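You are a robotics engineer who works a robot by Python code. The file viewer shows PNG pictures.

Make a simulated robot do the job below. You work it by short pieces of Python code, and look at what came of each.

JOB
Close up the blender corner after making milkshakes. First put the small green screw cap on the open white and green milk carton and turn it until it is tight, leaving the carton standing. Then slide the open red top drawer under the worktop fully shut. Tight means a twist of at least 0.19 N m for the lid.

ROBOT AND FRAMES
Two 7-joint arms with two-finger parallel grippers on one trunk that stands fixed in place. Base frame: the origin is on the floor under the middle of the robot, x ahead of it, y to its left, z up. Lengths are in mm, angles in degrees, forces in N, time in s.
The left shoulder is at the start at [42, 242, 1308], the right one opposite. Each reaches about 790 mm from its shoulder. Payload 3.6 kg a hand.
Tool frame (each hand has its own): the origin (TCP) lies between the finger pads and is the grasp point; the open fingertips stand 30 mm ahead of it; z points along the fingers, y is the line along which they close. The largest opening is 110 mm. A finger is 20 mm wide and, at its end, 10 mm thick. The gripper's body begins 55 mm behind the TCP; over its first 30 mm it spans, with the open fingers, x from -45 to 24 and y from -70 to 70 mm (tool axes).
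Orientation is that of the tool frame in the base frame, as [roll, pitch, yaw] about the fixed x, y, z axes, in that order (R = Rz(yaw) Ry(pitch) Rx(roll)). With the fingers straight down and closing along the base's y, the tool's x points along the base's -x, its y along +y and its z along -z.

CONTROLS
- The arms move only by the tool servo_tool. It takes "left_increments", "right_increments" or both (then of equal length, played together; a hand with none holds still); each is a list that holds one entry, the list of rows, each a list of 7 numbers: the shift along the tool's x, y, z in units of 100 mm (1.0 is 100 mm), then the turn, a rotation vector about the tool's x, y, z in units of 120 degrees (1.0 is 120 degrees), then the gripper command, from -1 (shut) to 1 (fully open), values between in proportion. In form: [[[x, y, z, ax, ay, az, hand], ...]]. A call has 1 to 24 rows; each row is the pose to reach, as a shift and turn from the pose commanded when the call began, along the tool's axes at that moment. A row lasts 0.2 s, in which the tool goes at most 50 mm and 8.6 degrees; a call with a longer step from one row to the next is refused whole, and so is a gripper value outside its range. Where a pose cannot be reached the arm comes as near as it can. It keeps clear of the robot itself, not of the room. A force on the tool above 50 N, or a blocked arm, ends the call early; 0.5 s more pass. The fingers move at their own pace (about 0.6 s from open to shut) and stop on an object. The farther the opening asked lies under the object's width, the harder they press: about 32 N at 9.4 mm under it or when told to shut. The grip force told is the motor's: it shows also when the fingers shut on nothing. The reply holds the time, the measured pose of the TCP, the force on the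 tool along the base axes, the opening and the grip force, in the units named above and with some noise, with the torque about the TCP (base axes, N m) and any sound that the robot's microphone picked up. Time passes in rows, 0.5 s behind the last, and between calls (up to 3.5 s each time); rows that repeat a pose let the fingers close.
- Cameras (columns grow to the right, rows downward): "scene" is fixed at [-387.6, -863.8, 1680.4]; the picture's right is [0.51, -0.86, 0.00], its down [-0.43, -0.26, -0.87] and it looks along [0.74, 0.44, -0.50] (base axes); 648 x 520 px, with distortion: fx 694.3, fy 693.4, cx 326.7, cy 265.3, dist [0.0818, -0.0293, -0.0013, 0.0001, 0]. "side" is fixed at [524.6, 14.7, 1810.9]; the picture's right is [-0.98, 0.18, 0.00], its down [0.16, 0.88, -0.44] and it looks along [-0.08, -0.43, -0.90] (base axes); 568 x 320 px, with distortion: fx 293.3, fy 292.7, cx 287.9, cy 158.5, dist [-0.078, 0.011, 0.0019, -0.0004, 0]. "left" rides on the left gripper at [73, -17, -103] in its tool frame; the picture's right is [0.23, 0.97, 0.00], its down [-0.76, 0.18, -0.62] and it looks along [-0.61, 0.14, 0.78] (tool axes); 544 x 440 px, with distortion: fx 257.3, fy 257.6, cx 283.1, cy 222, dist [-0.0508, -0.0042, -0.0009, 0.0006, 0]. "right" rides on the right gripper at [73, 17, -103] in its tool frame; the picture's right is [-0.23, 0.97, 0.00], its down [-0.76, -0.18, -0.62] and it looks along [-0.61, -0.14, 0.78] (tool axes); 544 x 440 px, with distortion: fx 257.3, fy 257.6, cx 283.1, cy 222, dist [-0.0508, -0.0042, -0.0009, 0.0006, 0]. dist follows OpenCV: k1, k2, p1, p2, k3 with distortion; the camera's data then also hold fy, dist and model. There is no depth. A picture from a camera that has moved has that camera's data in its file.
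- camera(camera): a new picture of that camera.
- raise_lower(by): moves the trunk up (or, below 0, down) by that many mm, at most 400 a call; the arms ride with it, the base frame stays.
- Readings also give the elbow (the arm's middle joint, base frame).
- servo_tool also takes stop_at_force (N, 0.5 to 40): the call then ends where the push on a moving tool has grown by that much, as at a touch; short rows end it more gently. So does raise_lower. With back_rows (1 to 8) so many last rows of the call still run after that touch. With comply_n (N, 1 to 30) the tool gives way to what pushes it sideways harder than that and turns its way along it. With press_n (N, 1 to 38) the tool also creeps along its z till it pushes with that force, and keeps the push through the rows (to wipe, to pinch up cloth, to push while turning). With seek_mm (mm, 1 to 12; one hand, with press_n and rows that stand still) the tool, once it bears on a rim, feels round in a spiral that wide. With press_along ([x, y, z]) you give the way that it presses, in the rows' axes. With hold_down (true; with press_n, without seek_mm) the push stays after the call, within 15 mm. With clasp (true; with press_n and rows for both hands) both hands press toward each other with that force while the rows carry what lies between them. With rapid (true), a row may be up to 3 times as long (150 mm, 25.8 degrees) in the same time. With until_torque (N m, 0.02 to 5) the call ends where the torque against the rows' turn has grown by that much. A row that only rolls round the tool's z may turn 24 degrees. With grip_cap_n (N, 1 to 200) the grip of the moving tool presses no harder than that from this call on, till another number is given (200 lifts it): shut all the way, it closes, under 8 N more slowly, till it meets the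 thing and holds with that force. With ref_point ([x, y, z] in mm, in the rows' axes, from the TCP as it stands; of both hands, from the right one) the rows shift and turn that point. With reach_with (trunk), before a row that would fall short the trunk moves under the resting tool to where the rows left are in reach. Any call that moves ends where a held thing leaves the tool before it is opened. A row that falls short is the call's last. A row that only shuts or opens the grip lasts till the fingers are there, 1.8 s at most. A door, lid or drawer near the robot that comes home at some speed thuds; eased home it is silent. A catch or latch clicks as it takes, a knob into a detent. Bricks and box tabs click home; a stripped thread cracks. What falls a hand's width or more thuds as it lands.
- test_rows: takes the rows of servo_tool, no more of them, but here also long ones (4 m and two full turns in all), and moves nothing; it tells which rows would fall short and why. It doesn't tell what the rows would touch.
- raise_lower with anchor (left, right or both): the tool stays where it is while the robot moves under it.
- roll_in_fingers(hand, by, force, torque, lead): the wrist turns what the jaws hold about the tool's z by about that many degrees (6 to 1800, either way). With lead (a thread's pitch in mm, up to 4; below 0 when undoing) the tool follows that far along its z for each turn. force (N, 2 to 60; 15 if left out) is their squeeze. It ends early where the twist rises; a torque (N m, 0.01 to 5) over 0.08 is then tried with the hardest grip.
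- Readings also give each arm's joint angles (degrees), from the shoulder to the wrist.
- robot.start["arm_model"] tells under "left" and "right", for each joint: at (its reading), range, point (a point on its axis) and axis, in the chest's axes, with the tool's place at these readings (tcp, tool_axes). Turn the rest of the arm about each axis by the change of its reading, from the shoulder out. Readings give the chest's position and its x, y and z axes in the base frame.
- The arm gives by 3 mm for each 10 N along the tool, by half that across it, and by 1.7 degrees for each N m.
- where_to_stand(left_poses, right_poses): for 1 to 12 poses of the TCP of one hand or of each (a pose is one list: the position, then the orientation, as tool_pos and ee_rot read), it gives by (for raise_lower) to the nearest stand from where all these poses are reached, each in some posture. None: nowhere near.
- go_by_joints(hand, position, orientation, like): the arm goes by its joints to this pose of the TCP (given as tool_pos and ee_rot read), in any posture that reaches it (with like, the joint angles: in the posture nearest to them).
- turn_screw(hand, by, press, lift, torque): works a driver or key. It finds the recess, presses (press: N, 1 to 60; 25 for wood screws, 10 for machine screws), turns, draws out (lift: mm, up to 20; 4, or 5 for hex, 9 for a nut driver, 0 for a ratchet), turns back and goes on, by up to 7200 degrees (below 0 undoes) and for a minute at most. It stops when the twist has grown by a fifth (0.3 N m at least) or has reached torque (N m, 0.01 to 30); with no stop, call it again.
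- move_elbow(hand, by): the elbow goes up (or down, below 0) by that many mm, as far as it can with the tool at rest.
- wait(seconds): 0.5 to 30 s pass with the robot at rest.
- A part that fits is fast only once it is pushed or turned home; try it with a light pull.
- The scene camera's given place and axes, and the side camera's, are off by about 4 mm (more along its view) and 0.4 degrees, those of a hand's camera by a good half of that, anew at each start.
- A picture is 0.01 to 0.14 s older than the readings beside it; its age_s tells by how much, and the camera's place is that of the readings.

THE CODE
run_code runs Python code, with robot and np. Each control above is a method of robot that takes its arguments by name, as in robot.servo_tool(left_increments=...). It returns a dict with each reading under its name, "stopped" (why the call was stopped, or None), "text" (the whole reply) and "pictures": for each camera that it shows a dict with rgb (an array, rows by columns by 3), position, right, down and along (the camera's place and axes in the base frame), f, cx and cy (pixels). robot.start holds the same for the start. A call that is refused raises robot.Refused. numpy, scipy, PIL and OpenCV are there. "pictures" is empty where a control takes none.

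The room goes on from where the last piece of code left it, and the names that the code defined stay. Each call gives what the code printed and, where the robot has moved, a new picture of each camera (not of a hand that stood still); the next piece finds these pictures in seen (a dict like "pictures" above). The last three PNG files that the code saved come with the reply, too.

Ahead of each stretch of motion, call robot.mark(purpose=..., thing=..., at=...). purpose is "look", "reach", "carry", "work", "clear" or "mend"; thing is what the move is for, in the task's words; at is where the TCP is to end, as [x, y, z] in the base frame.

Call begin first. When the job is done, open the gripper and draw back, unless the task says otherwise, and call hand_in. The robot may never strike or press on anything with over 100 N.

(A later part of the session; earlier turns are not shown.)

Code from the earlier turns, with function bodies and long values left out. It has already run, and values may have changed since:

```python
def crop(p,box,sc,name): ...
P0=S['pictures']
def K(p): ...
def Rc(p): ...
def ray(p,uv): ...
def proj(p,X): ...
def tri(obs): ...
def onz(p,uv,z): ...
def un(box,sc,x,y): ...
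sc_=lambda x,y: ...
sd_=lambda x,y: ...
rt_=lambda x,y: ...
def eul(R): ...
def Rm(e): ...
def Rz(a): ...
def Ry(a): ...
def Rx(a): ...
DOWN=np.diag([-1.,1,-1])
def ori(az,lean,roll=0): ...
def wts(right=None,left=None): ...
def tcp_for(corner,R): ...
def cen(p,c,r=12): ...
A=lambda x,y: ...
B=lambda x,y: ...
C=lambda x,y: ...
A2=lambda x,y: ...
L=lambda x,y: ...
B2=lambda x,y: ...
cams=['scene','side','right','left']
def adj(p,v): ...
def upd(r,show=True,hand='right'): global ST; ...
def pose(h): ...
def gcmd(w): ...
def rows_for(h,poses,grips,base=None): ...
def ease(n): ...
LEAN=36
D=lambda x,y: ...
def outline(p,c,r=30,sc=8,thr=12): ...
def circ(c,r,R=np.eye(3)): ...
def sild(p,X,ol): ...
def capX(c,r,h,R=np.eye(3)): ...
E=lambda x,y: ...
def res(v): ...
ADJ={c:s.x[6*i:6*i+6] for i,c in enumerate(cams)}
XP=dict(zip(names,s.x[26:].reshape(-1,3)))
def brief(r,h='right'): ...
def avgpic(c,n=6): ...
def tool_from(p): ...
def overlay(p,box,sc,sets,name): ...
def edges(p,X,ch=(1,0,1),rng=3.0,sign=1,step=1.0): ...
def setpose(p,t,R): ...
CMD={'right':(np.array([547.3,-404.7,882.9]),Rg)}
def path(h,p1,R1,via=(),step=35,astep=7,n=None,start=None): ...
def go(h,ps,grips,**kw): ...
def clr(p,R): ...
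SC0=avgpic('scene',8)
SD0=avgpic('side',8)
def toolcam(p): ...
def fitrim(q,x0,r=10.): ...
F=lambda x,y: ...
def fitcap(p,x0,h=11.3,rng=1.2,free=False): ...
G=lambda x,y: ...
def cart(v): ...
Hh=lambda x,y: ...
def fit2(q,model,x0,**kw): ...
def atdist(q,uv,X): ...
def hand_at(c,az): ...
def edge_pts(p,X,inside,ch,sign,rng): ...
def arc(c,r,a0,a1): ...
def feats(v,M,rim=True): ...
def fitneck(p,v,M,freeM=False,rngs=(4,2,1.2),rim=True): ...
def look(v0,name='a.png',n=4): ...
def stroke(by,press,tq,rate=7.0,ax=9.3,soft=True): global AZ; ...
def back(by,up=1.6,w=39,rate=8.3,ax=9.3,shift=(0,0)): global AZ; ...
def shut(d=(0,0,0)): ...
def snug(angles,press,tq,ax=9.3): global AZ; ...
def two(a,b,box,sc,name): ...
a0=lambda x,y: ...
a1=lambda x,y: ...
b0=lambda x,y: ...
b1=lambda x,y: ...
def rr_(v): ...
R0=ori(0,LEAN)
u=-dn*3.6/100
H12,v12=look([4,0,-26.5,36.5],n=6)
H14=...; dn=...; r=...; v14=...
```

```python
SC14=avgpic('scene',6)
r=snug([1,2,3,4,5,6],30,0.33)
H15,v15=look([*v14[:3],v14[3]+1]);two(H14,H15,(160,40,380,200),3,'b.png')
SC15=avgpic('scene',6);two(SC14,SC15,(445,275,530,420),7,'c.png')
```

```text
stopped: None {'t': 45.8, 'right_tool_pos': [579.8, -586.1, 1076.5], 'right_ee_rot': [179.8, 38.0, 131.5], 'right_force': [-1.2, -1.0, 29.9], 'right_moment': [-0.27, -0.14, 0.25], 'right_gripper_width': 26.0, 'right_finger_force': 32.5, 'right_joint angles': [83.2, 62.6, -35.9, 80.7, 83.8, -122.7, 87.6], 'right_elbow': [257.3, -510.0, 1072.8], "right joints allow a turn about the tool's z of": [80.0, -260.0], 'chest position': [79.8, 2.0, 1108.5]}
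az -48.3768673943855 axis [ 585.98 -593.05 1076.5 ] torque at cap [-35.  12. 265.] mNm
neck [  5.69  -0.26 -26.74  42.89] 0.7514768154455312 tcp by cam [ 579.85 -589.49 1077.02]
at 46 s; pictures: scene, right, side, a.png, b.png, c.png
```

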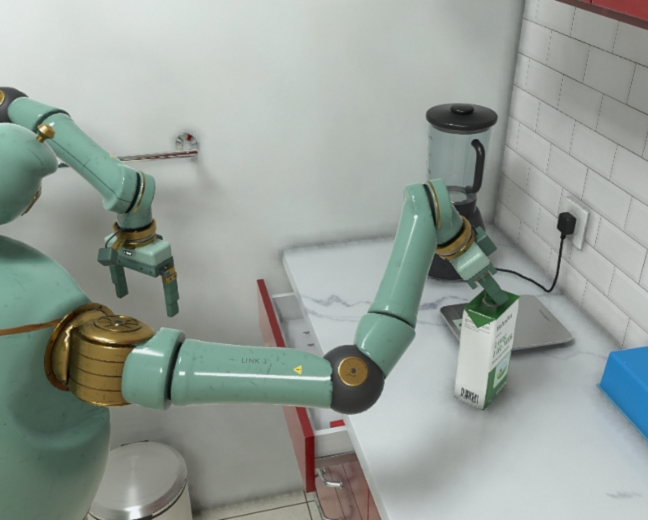

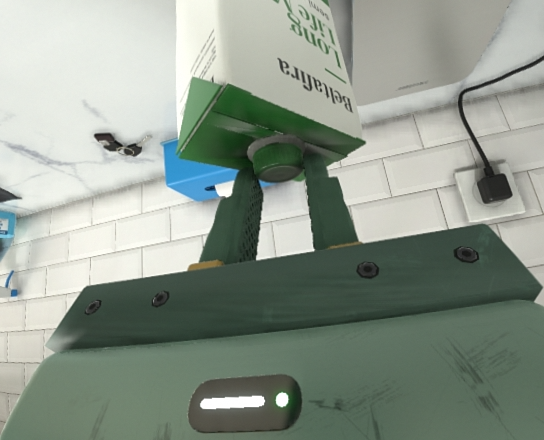

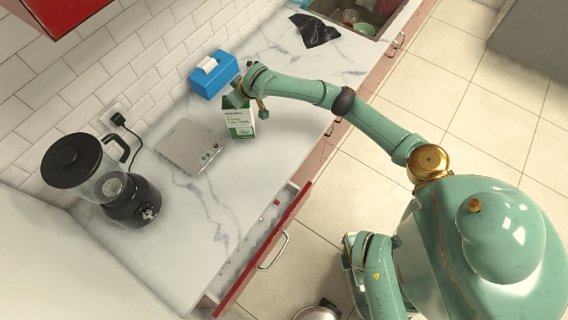

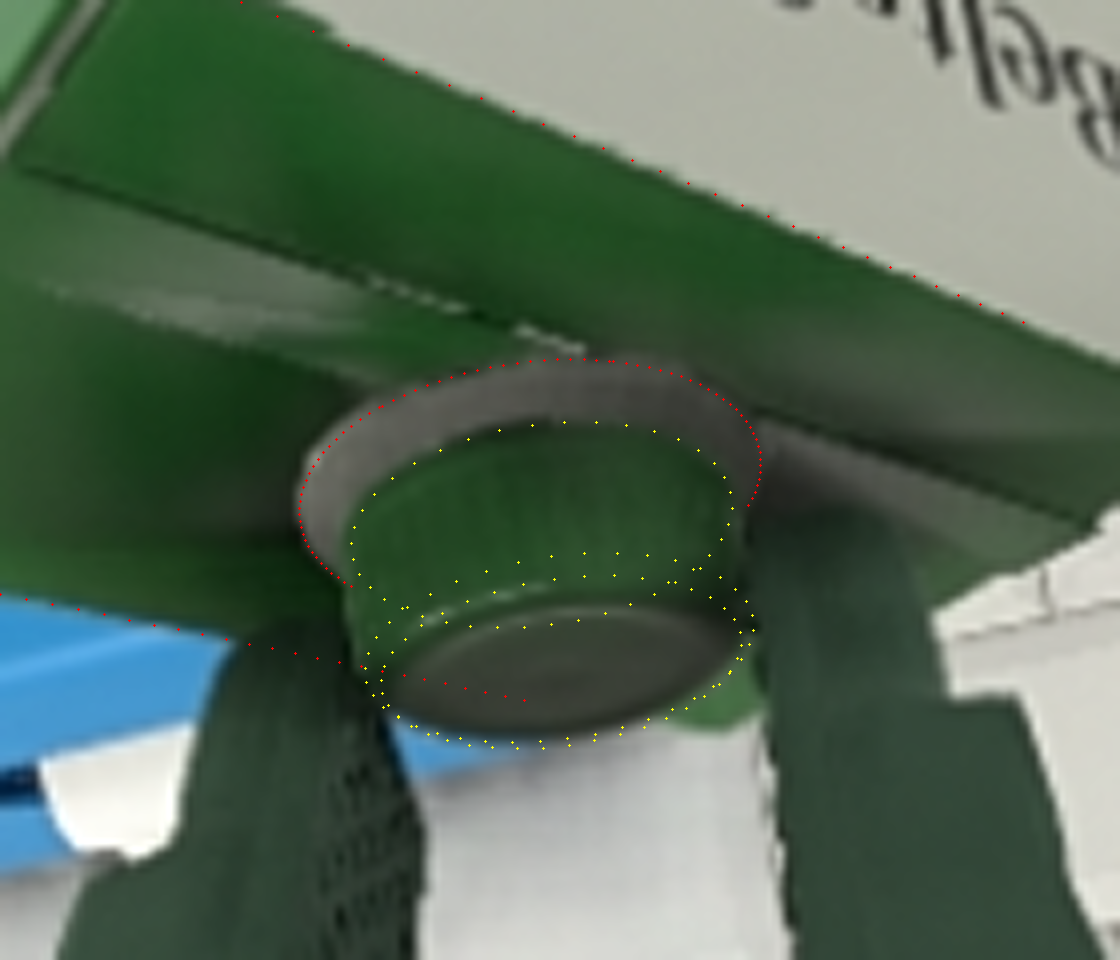

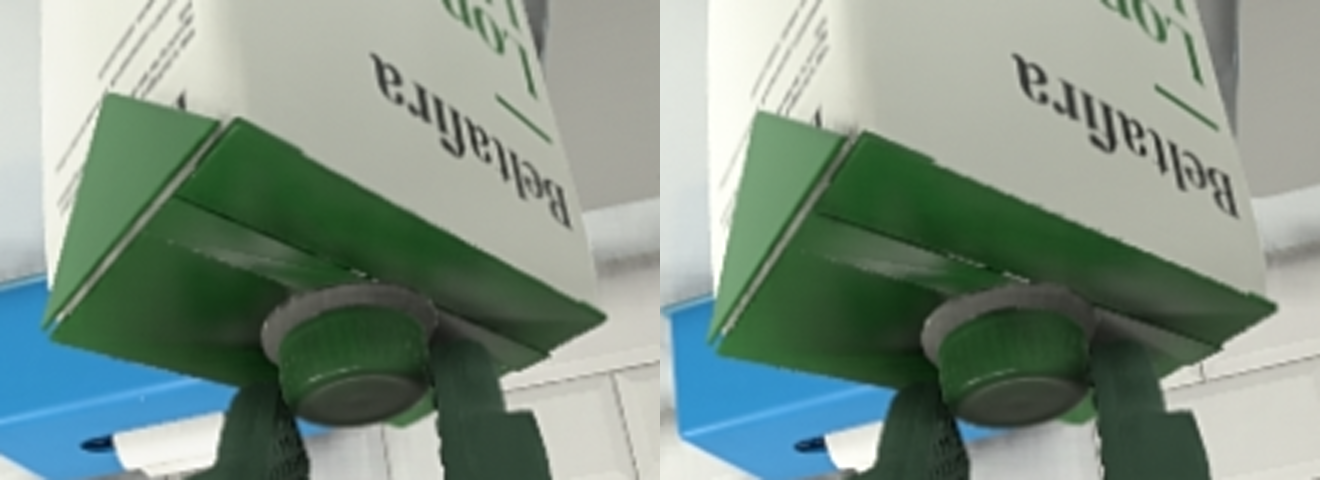

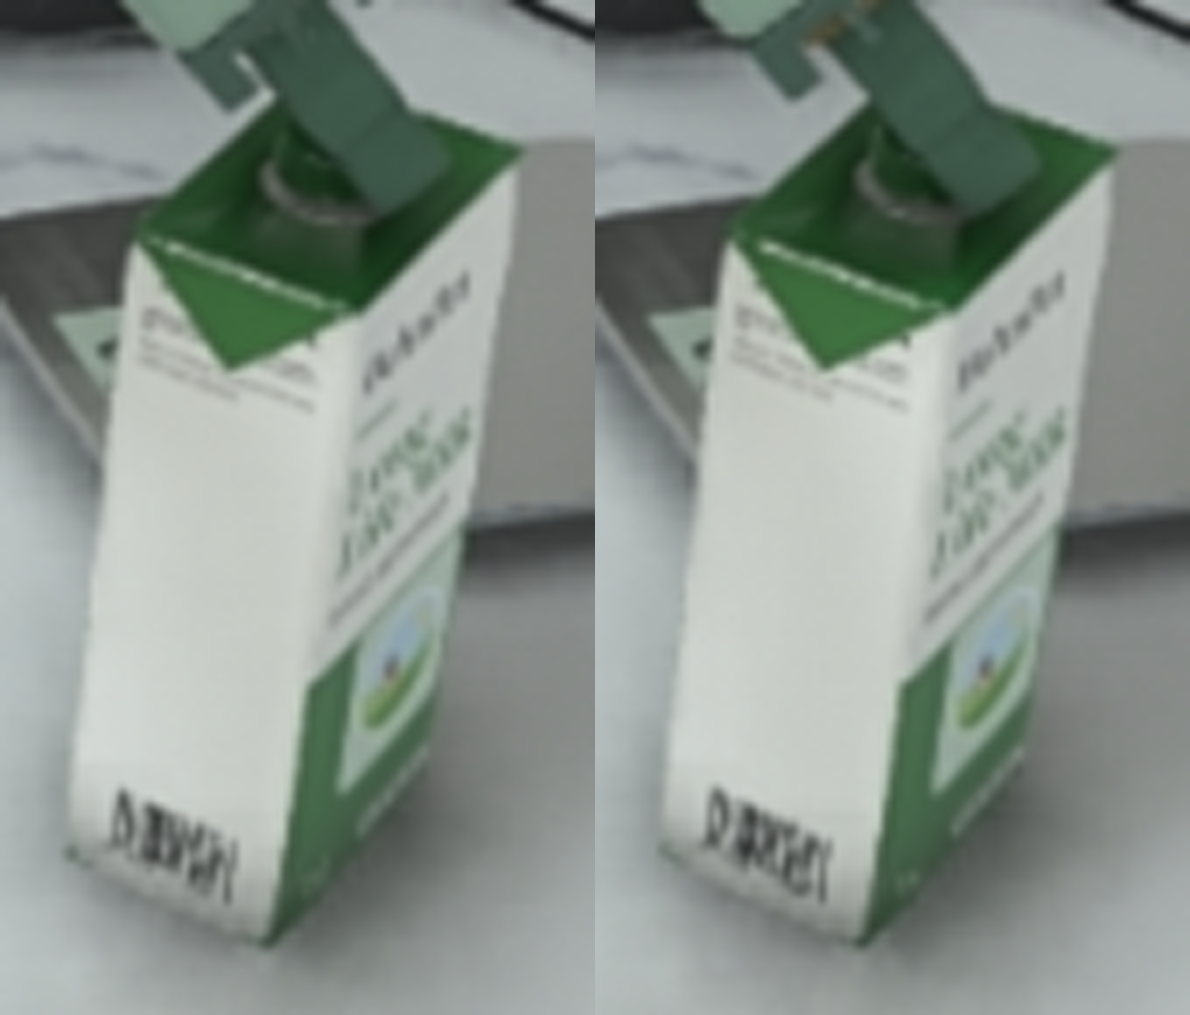

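```python
r=snug([0.75,1.5],30,0.12)
```

```text
stopped: None {'t': 46.6, 'right_tool_pos': [580.2, -586.1, 1076.2], 'right_ee_rot': [-180.0, 38.0, 130.0], 'right_force': [-3.8, -0.4, 27.8], 'right_moment': [-0.32, -0.08, 0.29], 'right_gripper_width': 26.0, 'right_finger_force': 31.8, 'right_joint angles': [83.7, 62.0, -36.4, 80.2, 83.4, -123.9, 89.4], 'right_elbow': [260.1, -507.9, 1074.9], "right joints allow a turn about the tool's z of": [80.0, -260.0], 'chest position': [79.5, 2.1, 1108.5]}
az -50.0 axis [ 586.18 -593.22 1076.2 ] torque at cap [-111.  -16.  319.] mNm
at 47 s; pictures: scene, side
```

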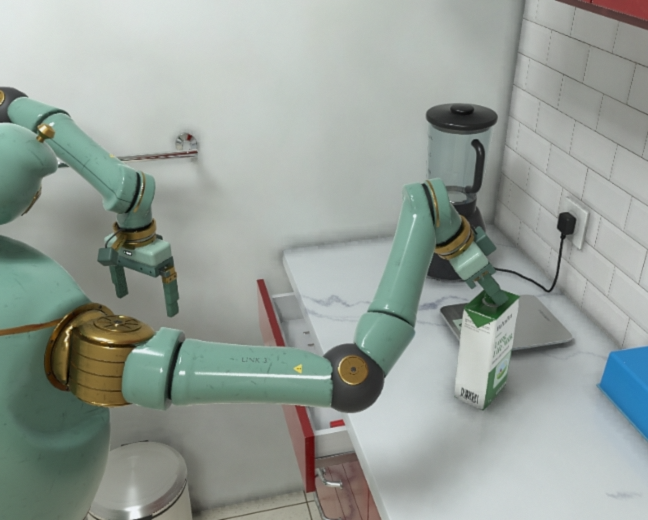

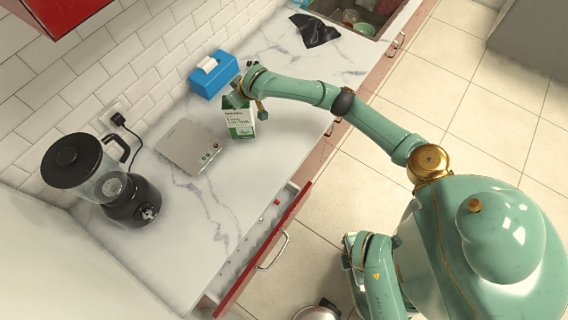

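```python
robot.mark(purpose='clear',thing='small green screw cap',at=[500.,-510.,1150.])
Rn=pose('right')[1];sh=Rn.T@np.array([-4.9,2.3,0])/100;dn=Rn.T@np.array([0,0,-1.])
rows=[[*map(float,sh*s),0,0,0,-1.] for s in(.35,.65,.85,.95,1)]
r=upd(robot.servo_tool(right_increments=[rows],press_n=1.5,press_along=[float(v) for v in dn]),False);brief(r)
nv=np.array([1,-1,0])/2**.5;tv=np.array([1,1,0])/2**.5
nt=lambda X:np.array([X@nv,X@tv,X[2]])
Q={c:adj(P0[c],ADJ[c]) for c in cams}
for n in('dr_out','dr_in','dr_bot','dl_out','h_r','h_l'): print(n,nt(XP[n]))
def onpl(p,uv,n,c): o,d=ray(p,uv);return o+d*(c-o@n)/(d@n)
print('worktop edge',nt(onz(Q['scene'],A2(700,850),850)),nt(onz(Q['left'],L(300,372),850)),nt(onz(Q['right'],C(300,130),850)))
print('lower handle foot',nt(onpl(Q['scene'],A2(556,922),tv,XP['h_r']@tv)))
X,e=tri([(Q['scene'],A2(180,470)),(Q['side'],B2(708,462)),(Q['right'],C(910,252)),(Q['left'],L(820,488))]);print('handle bend',nt(X),e)
print('handle mid',nt(onz(Q['side'],B2(660,570),738)))
print('next front',nt(onpl(Q['left'],L(345,330),tv,XP['dr_out']@tv-3)),nt(onpl(Q['scene'],A2(628,765),tv,XP['dr_out']@tv)))
SC=avgpic('scene',6);crop(SC,(240,380,400,520),7,'a.png')
LL=avgpic('left',4);crop(LL,(0,0,300,280),4,'b.png')
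```

```text
stopped: None {'t': 47.7, 'right_tool_pos': [580.2, -586.0, 1076.4], 'right_ee_rot': [-179.7, 37.2, 129.8], 'right_force': [2.7, 0.3, 2.0], 'right_moment': [-0.2, -0.12, 0.06], 'right_gripper_width': 25.9, 'right_finger_force': 31.6, 'right_joint angles': [84.4, 61.9, -36.5, 80.5, 85.0, -126.1, 91.0], 'right_elbow': [262.6, -507.0, 1076.6], "right joints allow a turn about the tool's z of": [80.0, -260.0], 'chest position': [82.7, -0.6, 1107.8]}
dr_out [513.22   3.56 805.19]
dr_in [528.59   2.85 805.35]
dr_bot [512.74   3.84 668.63]
dl_out [513.19 548.07 806.31]
h_r [511.58 195.32 737.83]
h_l [511.71 356.69 738.03]
worktop edge [ 587.03 -136.41  850.  ] [591.24  27.53 850.  ] [ 585.47 -109.82  850.  ]
lower handle foot [631.1  195.32 454.54]
handle bend [478.28 205.66 745.11] [3.4, 3.3, 2.3, 1.5]
handle mid [469.47 272.35 738.  ]
next front [638.59   0.56 733.27] [605.58   3.56 744.81]
at 48 s; pictures: scene, side, a.png, b.png
```

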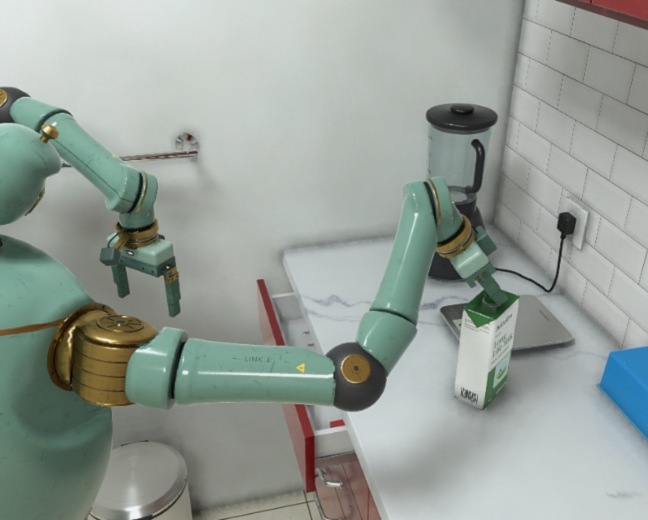

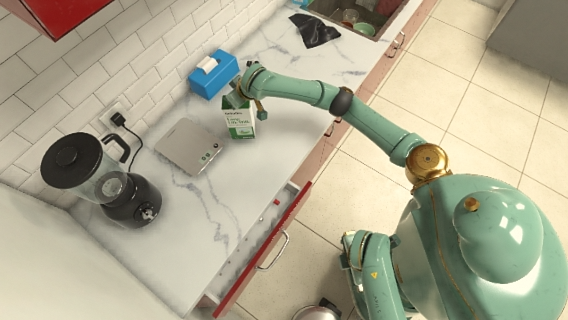

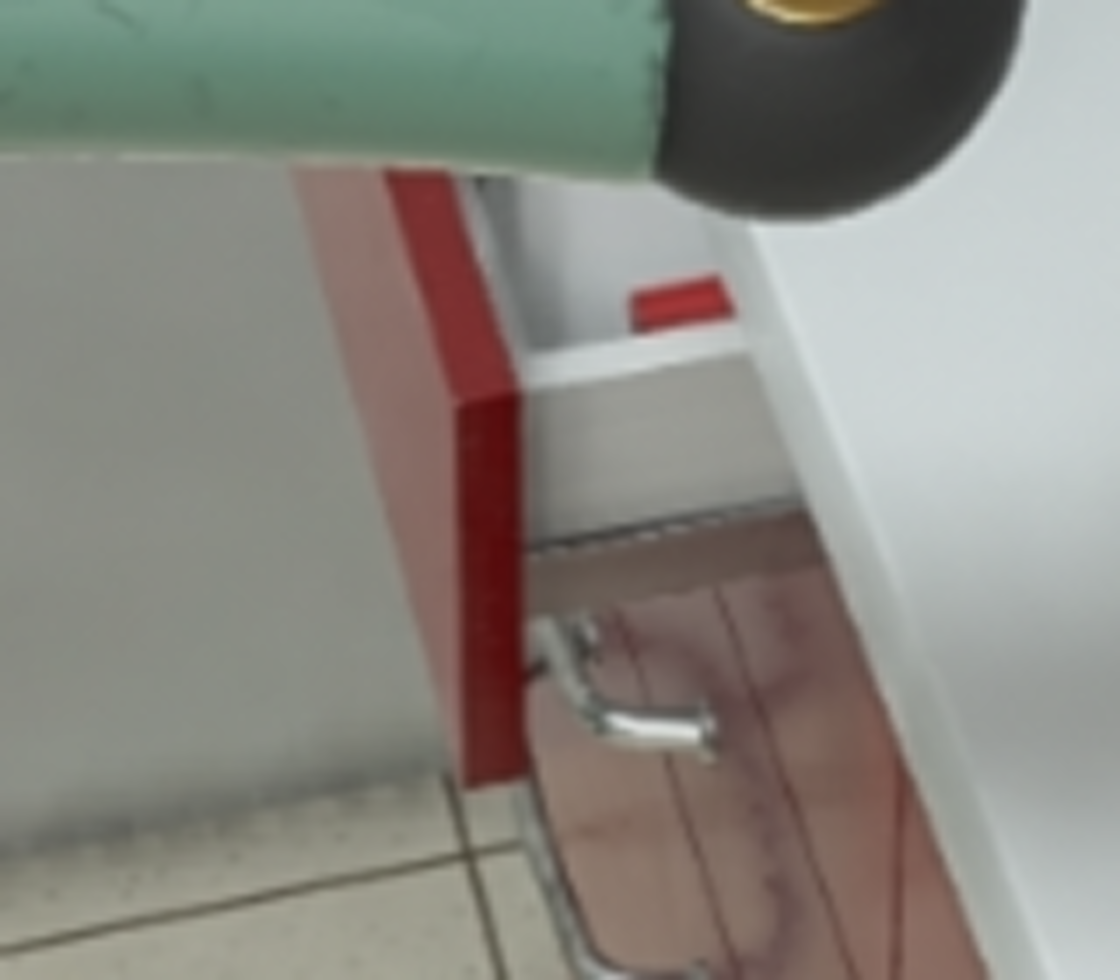

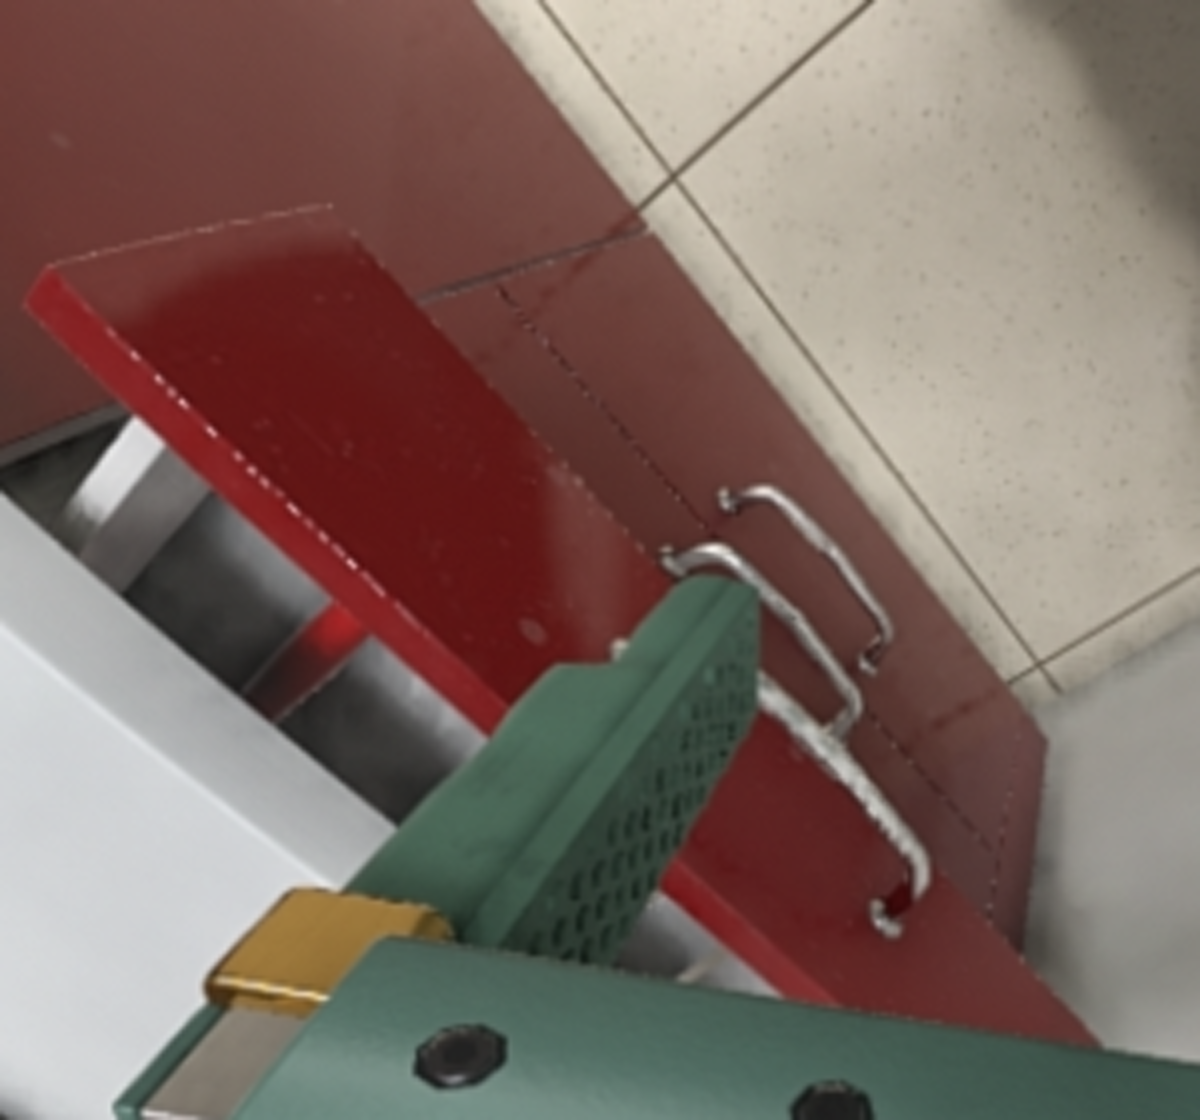

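```python
CMD['right']=pose('right');t,R=CMD['right'];t0=t+[0,0,1.5]
ps=[(t+[0,0,.7],R),(t0,R)]+path('right',np.array([500.,-520,1160]),ori(-40,34),via=[t+[-10,12,45]],start=(t0,R),n=7)
r=go('right',ps,[gcmd(50),gcmd(60)]+[gcmd(80)]*7)
CMD['left']=(np.array([345.3,-46.9,1017.3]),DOWN.copy());print(pose('left'))
def tipat(n,R,t=275,z=738): return n*nv+t*tv+np.array([0,0,z])-R@np.array([0,0,30.])
for ln in(65,72,80):
    RL=ori(-45,ln);ps=path('left',tipat(435,RL),RL,via=[tipat(350,RL,z=800)])
    al=ps+[(tipat(n,RL),RL) for n in(500,560,585,595,605)]
    print(ln,len(ps),robot.test_rows(left_increments=[rows_for('left',al[-24:],[-1]*24,CMD['left'])])['text'])
SC=avgpic('scene',6);two(SC0,SC,(445,275,530,420),7,'a.png')
HR=avgpic('right',4);uv=proj(HR,[586,-594,1050])[0].astype(int);crop(HR,(uv[0]-60,max(0,uv[1]-50),uv[0]+60,uv[1]+50),8,'b.png')
```

```text
stopped: None {'t': 50.4, 'right_tool_pos': [501.6, -522.6, 1158.7], 'right_ee_rot': [179.8, 33.8, 140.0], 'right_force': [0.0, -0.3, 0.7], 'right_moment': [-0.01, -0.06, 0.01], 'right_gripper_width': 80.0, 'right_finger_force': 0.1, 'right_joint angles': [103.0, 72.0, -48.0, 97.8, 124.3, -149.6, 111.0], 'right_elbow': [218.8, -533.3, 1122.7], "right joints allow a turn about the tool's z of": [60.0, -290.0], 'chest position': [82.5, -0.8, 1107.7]}
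cmd [ 500. -520. 1160.]
(array([ 344.7,  -46.3, 1016.8]), array([[-1.,  0., -0.],
       [-0.,  1.,  0.],
       [ 0.,  0., -1.]]))
65 16 every row is in reach
72 17 every row is in reach
80 18 every row is in reach
at 50 s; pictures: scene, right, side, a.png, b.png
```

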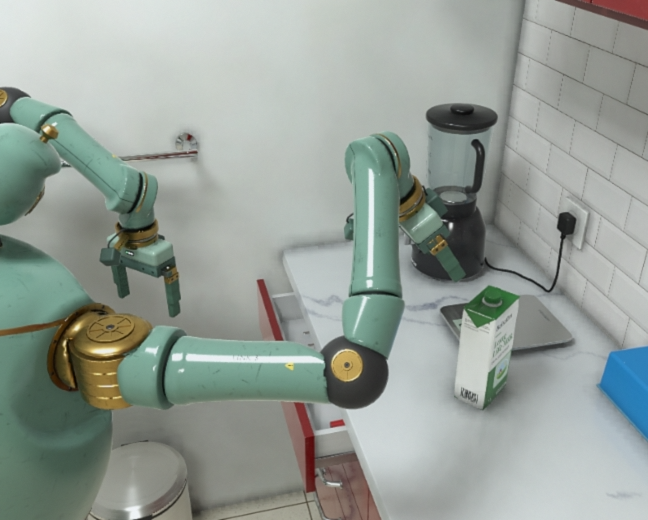

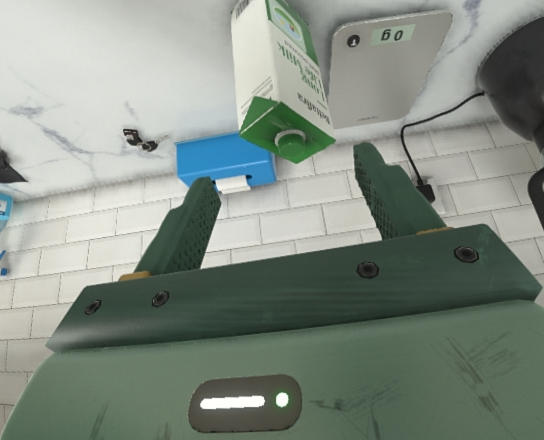

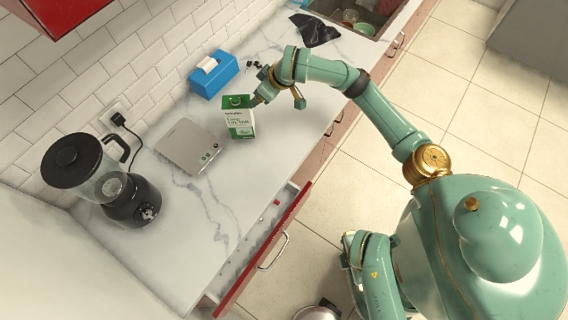

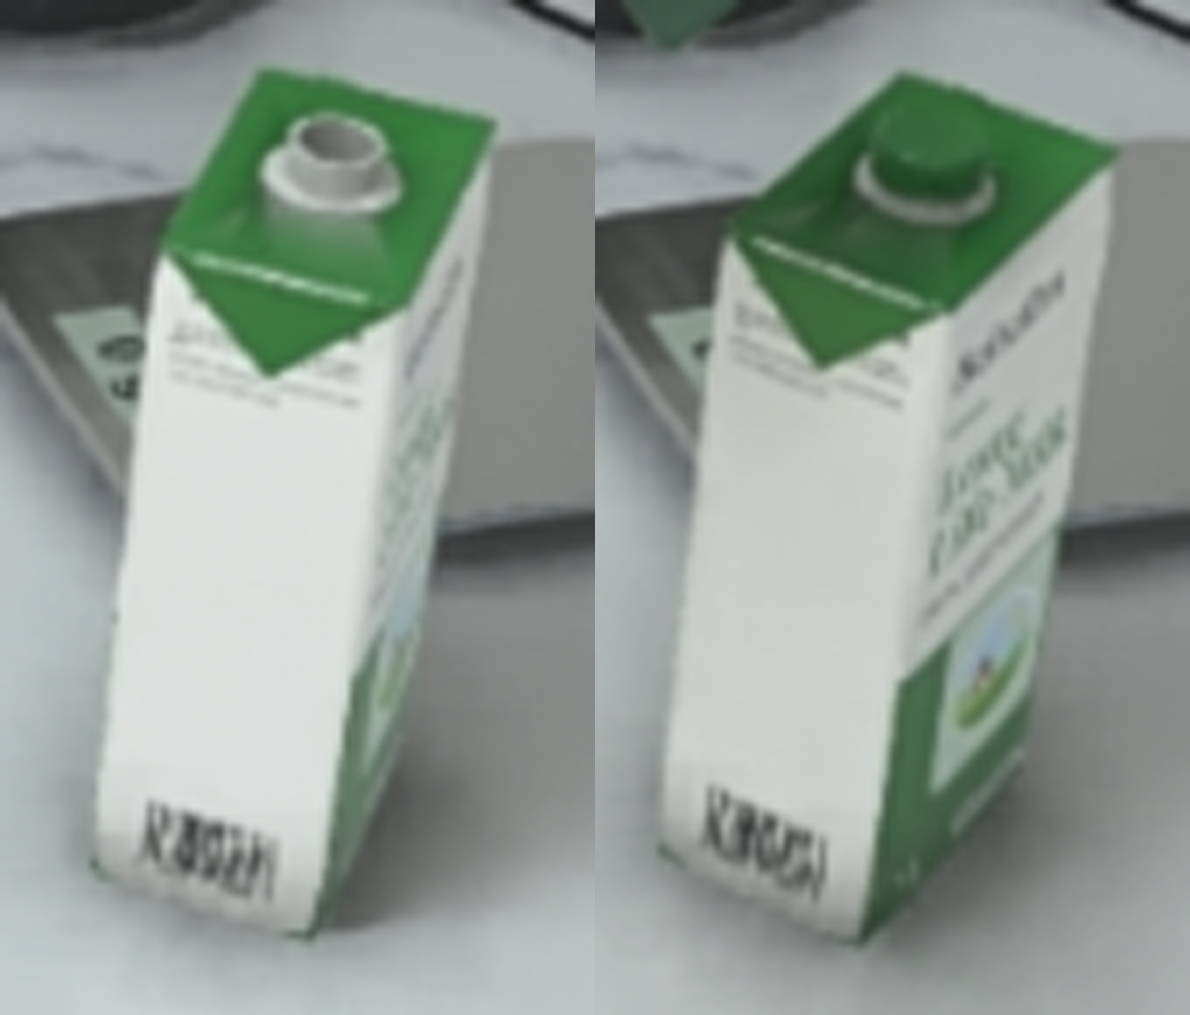

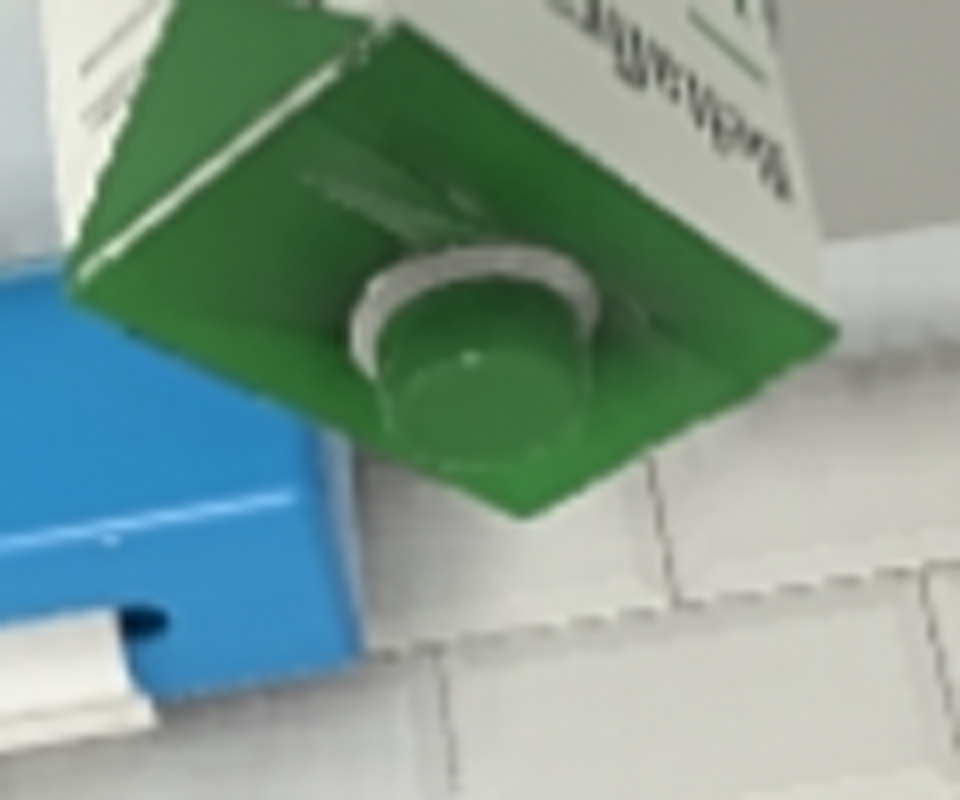

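```python
print('wall at worktop',nt(onz(Q['scene'],(283,250),850)),nt(onz(Q['scene'],(400,236),850)),'floor line',nt(onz(Q['left'],(380,80),0)),nt(onz(Q['left'],(500,15),0)))
o,d=ray(Q['left'],(500,305));o2,d2=ray(Q['left'],(540,296));pn=np.cross(d,d2);print('rail',nt(onpl(Q['scene'],(50,165),pn,o@pn)),nt(onpl(Q['scene'],(190,154),pn,o@pn)))
print('bin',tri([(Q['scene'],(134,480)),(Q['left'],(342,90)),(Q['right'],(470,35))]))
```

```text
wall at worktop [591.66 599.67 850.  ] [894.62 595.63 850.  ] floor line [-31.24 569.35   0.  ] [-579.48  584.43    0.  ]
rail [ 116.23  535.72 1145.91] [ 381.34  267.75 1244.61]
bin (array([413.96, 176.16, 363.65]), [0.4, 3.6, 3.8])
at 50 s; pictures: none, as the robot has not moved
```

```python
RL=ori(-45,76);shl=np.array([100,242,1104.])
def chk(ps):
    for p,R in ps:
        w=p-190*R[:,2];v=w-shl;D_=np.linalg.norm(v);u=v/D_;a=(313**2-290**2+D_**2)/2/D_;rad=np.sqrt(max(0,313**2-a*a))
        print(nt(p+30*R[:,2]).round(),round(D_),'elbow t max',round((shl+a*u)@tv+rad*np.sqrt(1-(u@tv)**2)))
PSL=path('left',tipat(440,RL,t=268),RL,via=[tipat(440,RL,t=235,z=830)]);chk(PSL)
print(robot.test_rows(left_increments=[rows_for('left',PSL+[(tipat(n,RL,t=268),RL) for n in(500,560,600)],[-1]*24,CMD['left'])])['text'])
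```

```text
[282. 212. 982.] 390 elbow t max 453
[289. 214. 974.] 387 elbow t max 453
[299. 216. 963.] 382 elbow t max 454
[310. 218. 950.] 376 elbow t max 455
[323. 221. 936.] 370 elbow t max 456
[337. 224. 919.] 364 elbow t max 458
[351. 228. 902.] 358 elbow t max 460
[366. 232. 883.] 355 elbow t max 462
[381. 236. 864.] 355 elbow t max 464
[394. 240. 845.] 359 elbow t max 465
[407. 244. 827.] 367 elbow t max 466
[417. 248. 809.] 379 elbow t max 466
[426. 252. 792.] 393 elbow t max 465
[432. 256. 776.] 408 elbow t max 463
[436. 260. 763.] 422 elbow t max 461
[438. 263. 752.] 435 elbow t max 458
[440. 266. 744.] 446 elbow t max 456
[440. 268. 738.] 453 elbow t max 454
every row is in reach
at 50 s; pictures: scene, side
```

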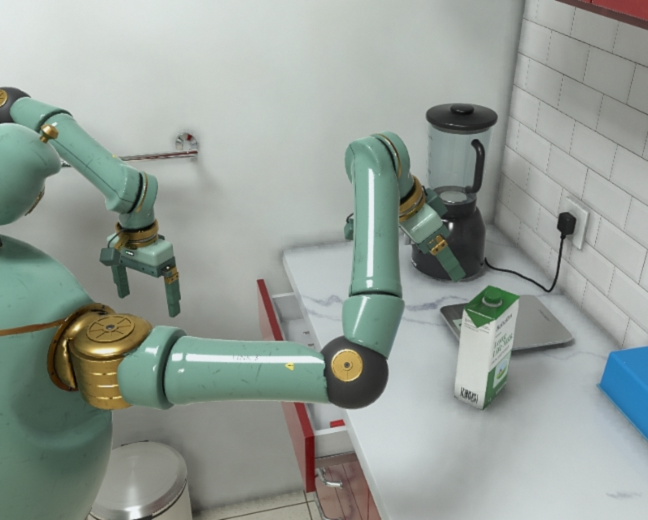

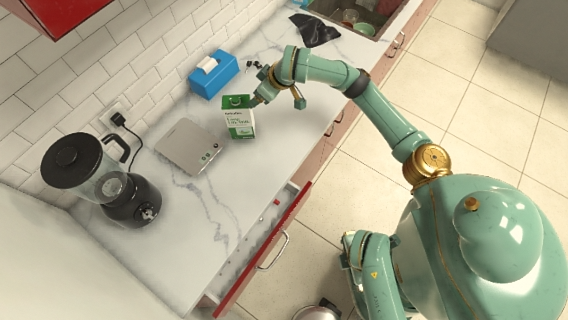

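```python
robot.mark(purpose='reach',thing='red top drawer',at=[float(v) for v in PSL[-1][0]])
r=go('left',PSL,list(np.linspace(1,gcmd(20),len(PSL))))
L1=avgpic('left',4);crop(L1,(120,60,450,280),3,'a.png');SC=avgpic('scene',4);crop(SC,(170,300,330,440),6,'b.png');SDl=avgpic('side',4);crop(SDl,(220,200,340,320),8,'c.png')
print(nt(np.array(r['left_elbow'])))
```

```text
stopped: None {'t': 55.2, 'left_tool_pos': [478.9, -97.8, 745.4], 'left_ee_rot': [-179.7, 76.1, 135.3], 'left_force': [-0.5, 0.0, -0.7], 'left_moment': [0.01, 0.0, -0.04], 'left_gripper_width': 19.6, 'left_finger_force': 0.1, 'left_joint angles': [77.8, 8.9, -124.0, 94.1, -20.1, -64.9, 137.2], 'left_elbow': [376.8, 266.8, 959.2], "left joints allow a turn about the tool's z of": [330.0, -190.0], 'chest position': [82.2, -0.6, 1108.3]}
cmd [ 480.05 -101.04  745.26]
[ 77.78 455.09 959.2 ]
at 55 s; pictures: scene, left, side, a.png, b.png, c.png
```

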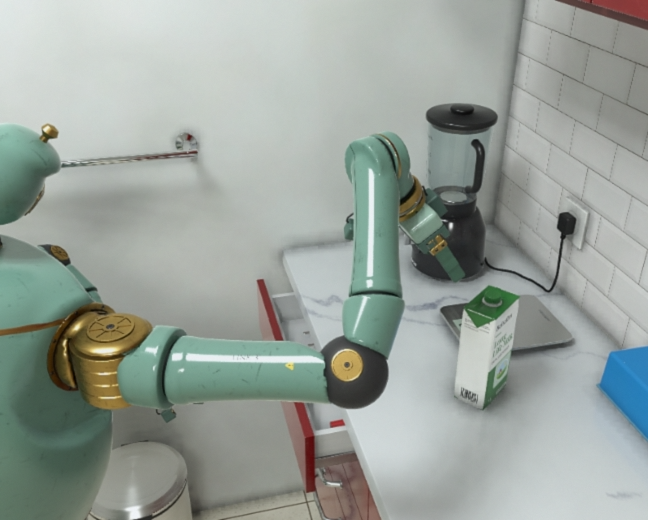

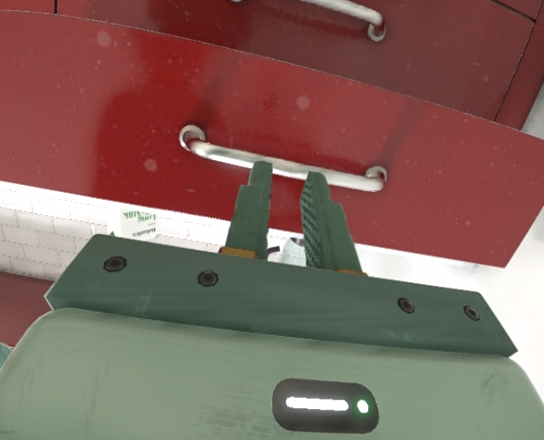

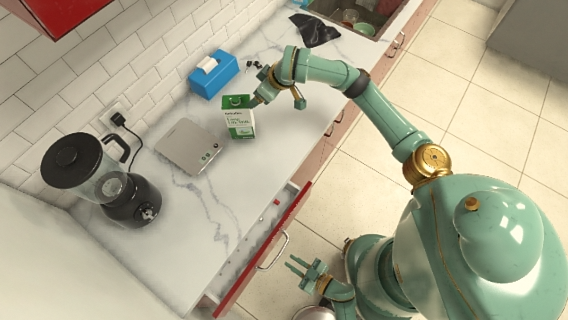

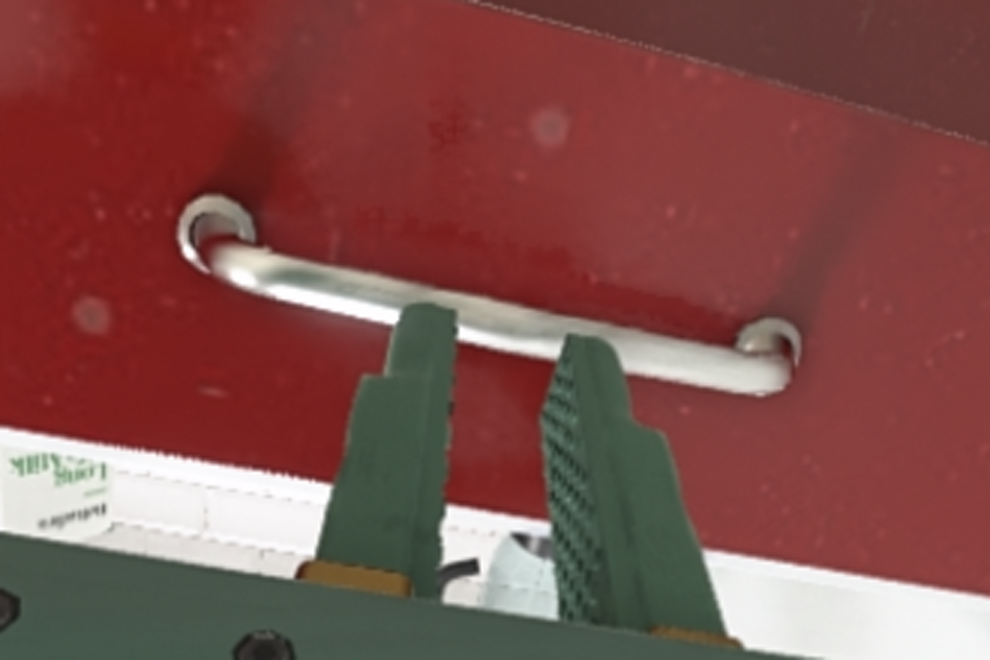

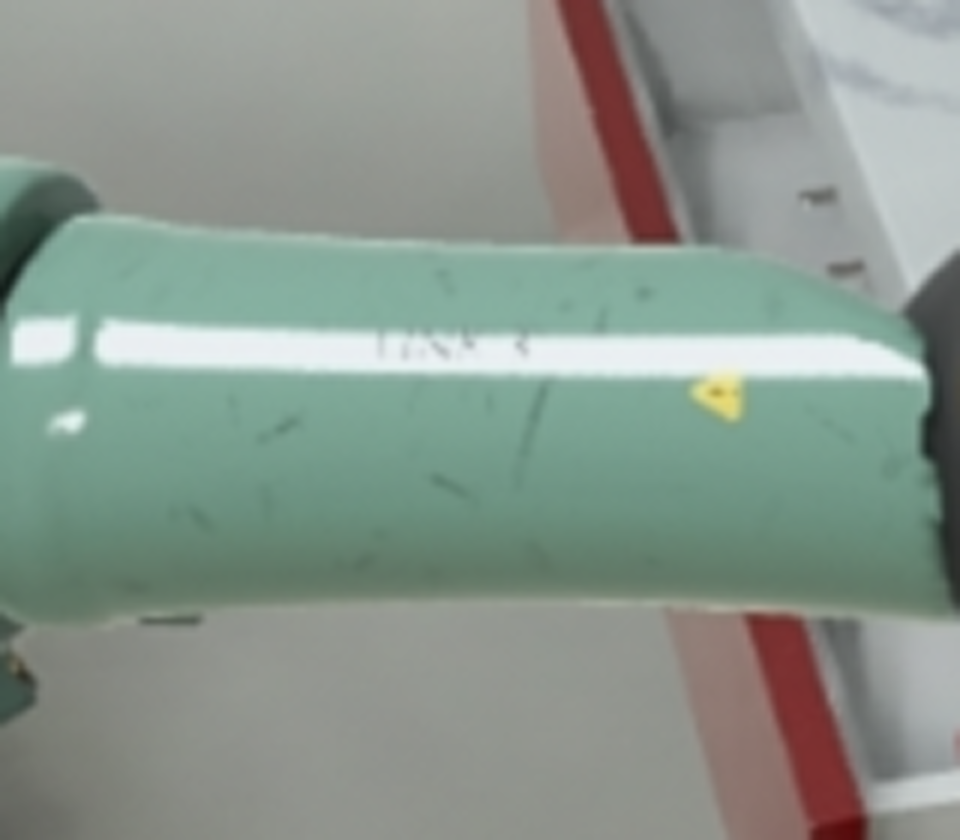

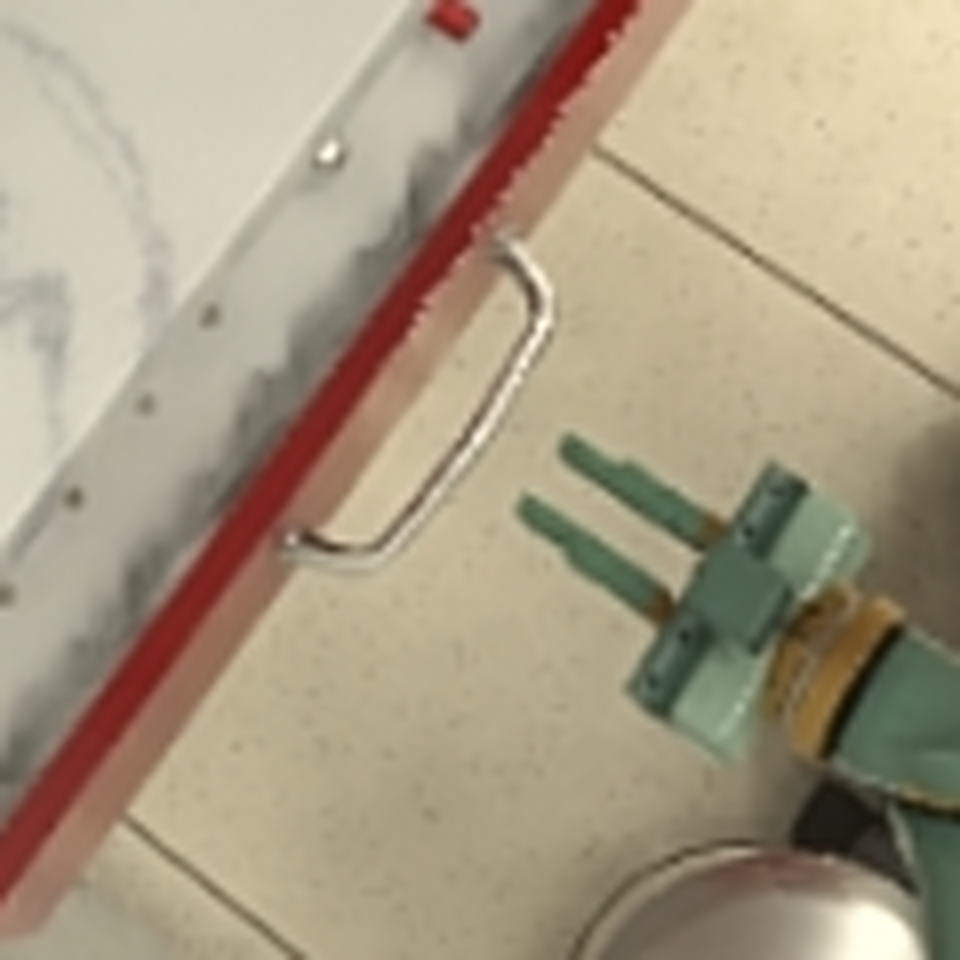

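```python
J=lambda x,y:un((120,60),3,x,y)
for q in (L1,adj(L1,ADJ['left'])):
    print('bar',nt(onpl(q,J(512,330),nv,469.5)),'feet',nt(onpl(q,J(216,233),nv,511)),nt(onpl(q,J(770,347),nv,511)))
    print('tip low/high corner',nt(onpl(q,J(567,334),nv,436)),nt(onpl(q,J(541,418),nv,440.5)))
X,e=tri([(adj(L1,ADJ['left']),(376.5,33)),(adj(LL,ADJ['left']),L(835,733)),(Q['scene'],A2(463,858))]);print('second drawer foot',nt(X),e)
```

```text
bar [469.5  275.99 736.8 ] feet [511.   197.19 736.29] [511.   358.08 734.23]
tip low/high corner [436.   281.86 728.25] [440.5  282.1  747.08]
bar [469.5  275.02 736.33] feet [511.   195.82 735.23] [511.   357.46 734.37]
tip low/high corner [436.   281.04 727.79] [440.5  281.13 746.75]
second drawer foot [588.03 298.45 542.28] [80.9, 30.0, 100.8]
at 55 s; pictures: none, as the robot has not moved
```

```python
robot.mark(purpose='work',thing='red top drawer',at=[float(v) for v in tipat(584,RL,t=270,z=737)])
ns=list(np.linspace(450,566,12))+list(np.linspace(569,600,12))
r=go('left',[(tipat(n,RL,t=270,z=737),RL) for n in ns],gcmd(20),stop_at_force=18)
p,R=pose('left');print('tip',nt(p+30*R[:,2]),'force',nt(np.array(r['left_force'])))
```

```text
stopped: stopped in row 24 (left hand): the force on the tool changed by as much as was asked; the commanded pose now lies on the row's line, as far along as the tool got {'t': 63.1, 'left_tool_pos': [586.4, -201.9, 742.2], 'left_ee_rot': [-180.0, 76.1, 135.3], 'left_force': [-7.9, 8.5, 2.9], 'left_moment': [0.02, -0.03, 0.14], 'left_gripper_width': 19.7, 'left_finger_force': 0.2, 'left_joint angles': [73.7, -12.6, -116.4, 49.6, -32.0, -36.0, 139.6], 'left_elbow': [356.9, 146.9, 947.8], "left joints allow a turn about the tool's z of": [330.0, -140.0], 'chest position': [81.1, -0.0, 1108.9], 'heard':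 'click', 'stopped in row 24 (left hand)': "the force on the tool changed by as much as was asked; the commanded pose now lies on the row's line, as far along as the tool got"}
cmd [ 586.4 -201.9  742.2]
tip [586.53 272.04 734.99] force [-11.6    0.42   2.9 ]
at 63 s; pictures: scene, left, side
```

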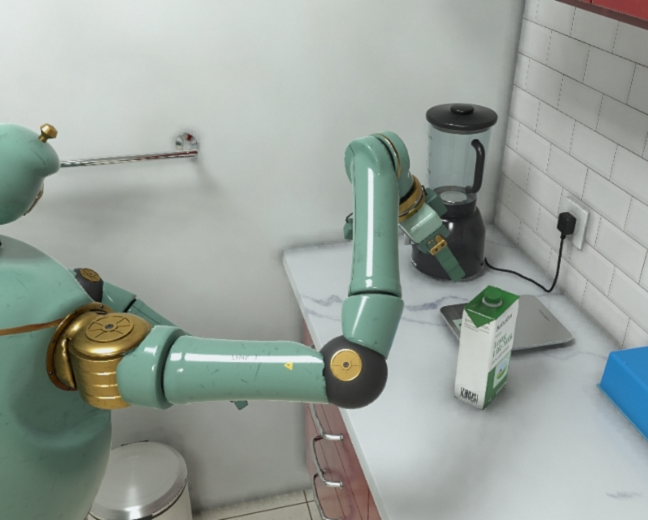

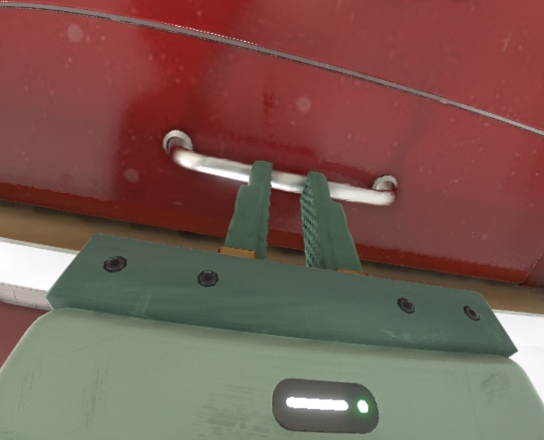

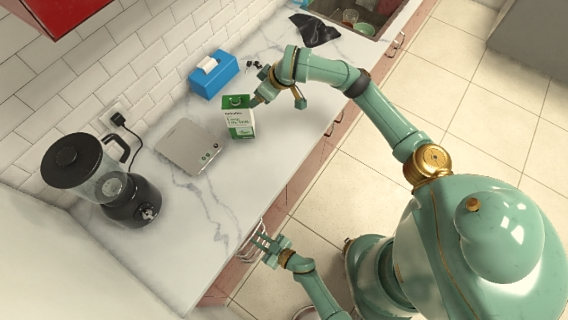

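```python
tg=tipat(470,RL,t=268,z=765)
robot.mark(purpose='clear',thing='red top drawer',at=[float(v) for v in tg])
ps=path('left',tg,RL,via=[tipat(530,RL,t=272,z=736)],n=6)
r=go('left',ps,[gcmd(20),gcmd(20),gcmd(50),gcmd(80),1,1])
L2=avgpic('left',4);crop(L2,(0,0,544,330),2,'a.png');SC=avgpic('scene',6);crop(SC,(280,395,400,520),8,'b.png')
SDe=avgpic('side',6);two(SD0,SDe,(30,0,350,320),2,'c.png')
```

```text
stopped: None {'t': 64.9, 'left_tool_pos': [503.0, -122.2, 774.1], 'left_ee_rot': [-179.8, 75.5, 134.9], 'left_force': [0.2, 0.0, 0.7], 'left_moment': [0.01, 0.02, 0.04], 'left_gripper_width': 110.0, 'left_finger_force': 0.1, 'left_joint angles': [77.1, 8.7, -115.3, 92.4, -17.0, -57.4, 126.4], 'left_elbow': [377.7, 263.7, 958.7], "left joints allow a turn about the tool's z of": [330.0, -180.0], 'chest position': [81.3, 0.3, 1110.3]}
cmd [ 501.26 -122.25  772.26]
at 65 s; pictures: scene, left, side, a.png, b.png, c.png
```

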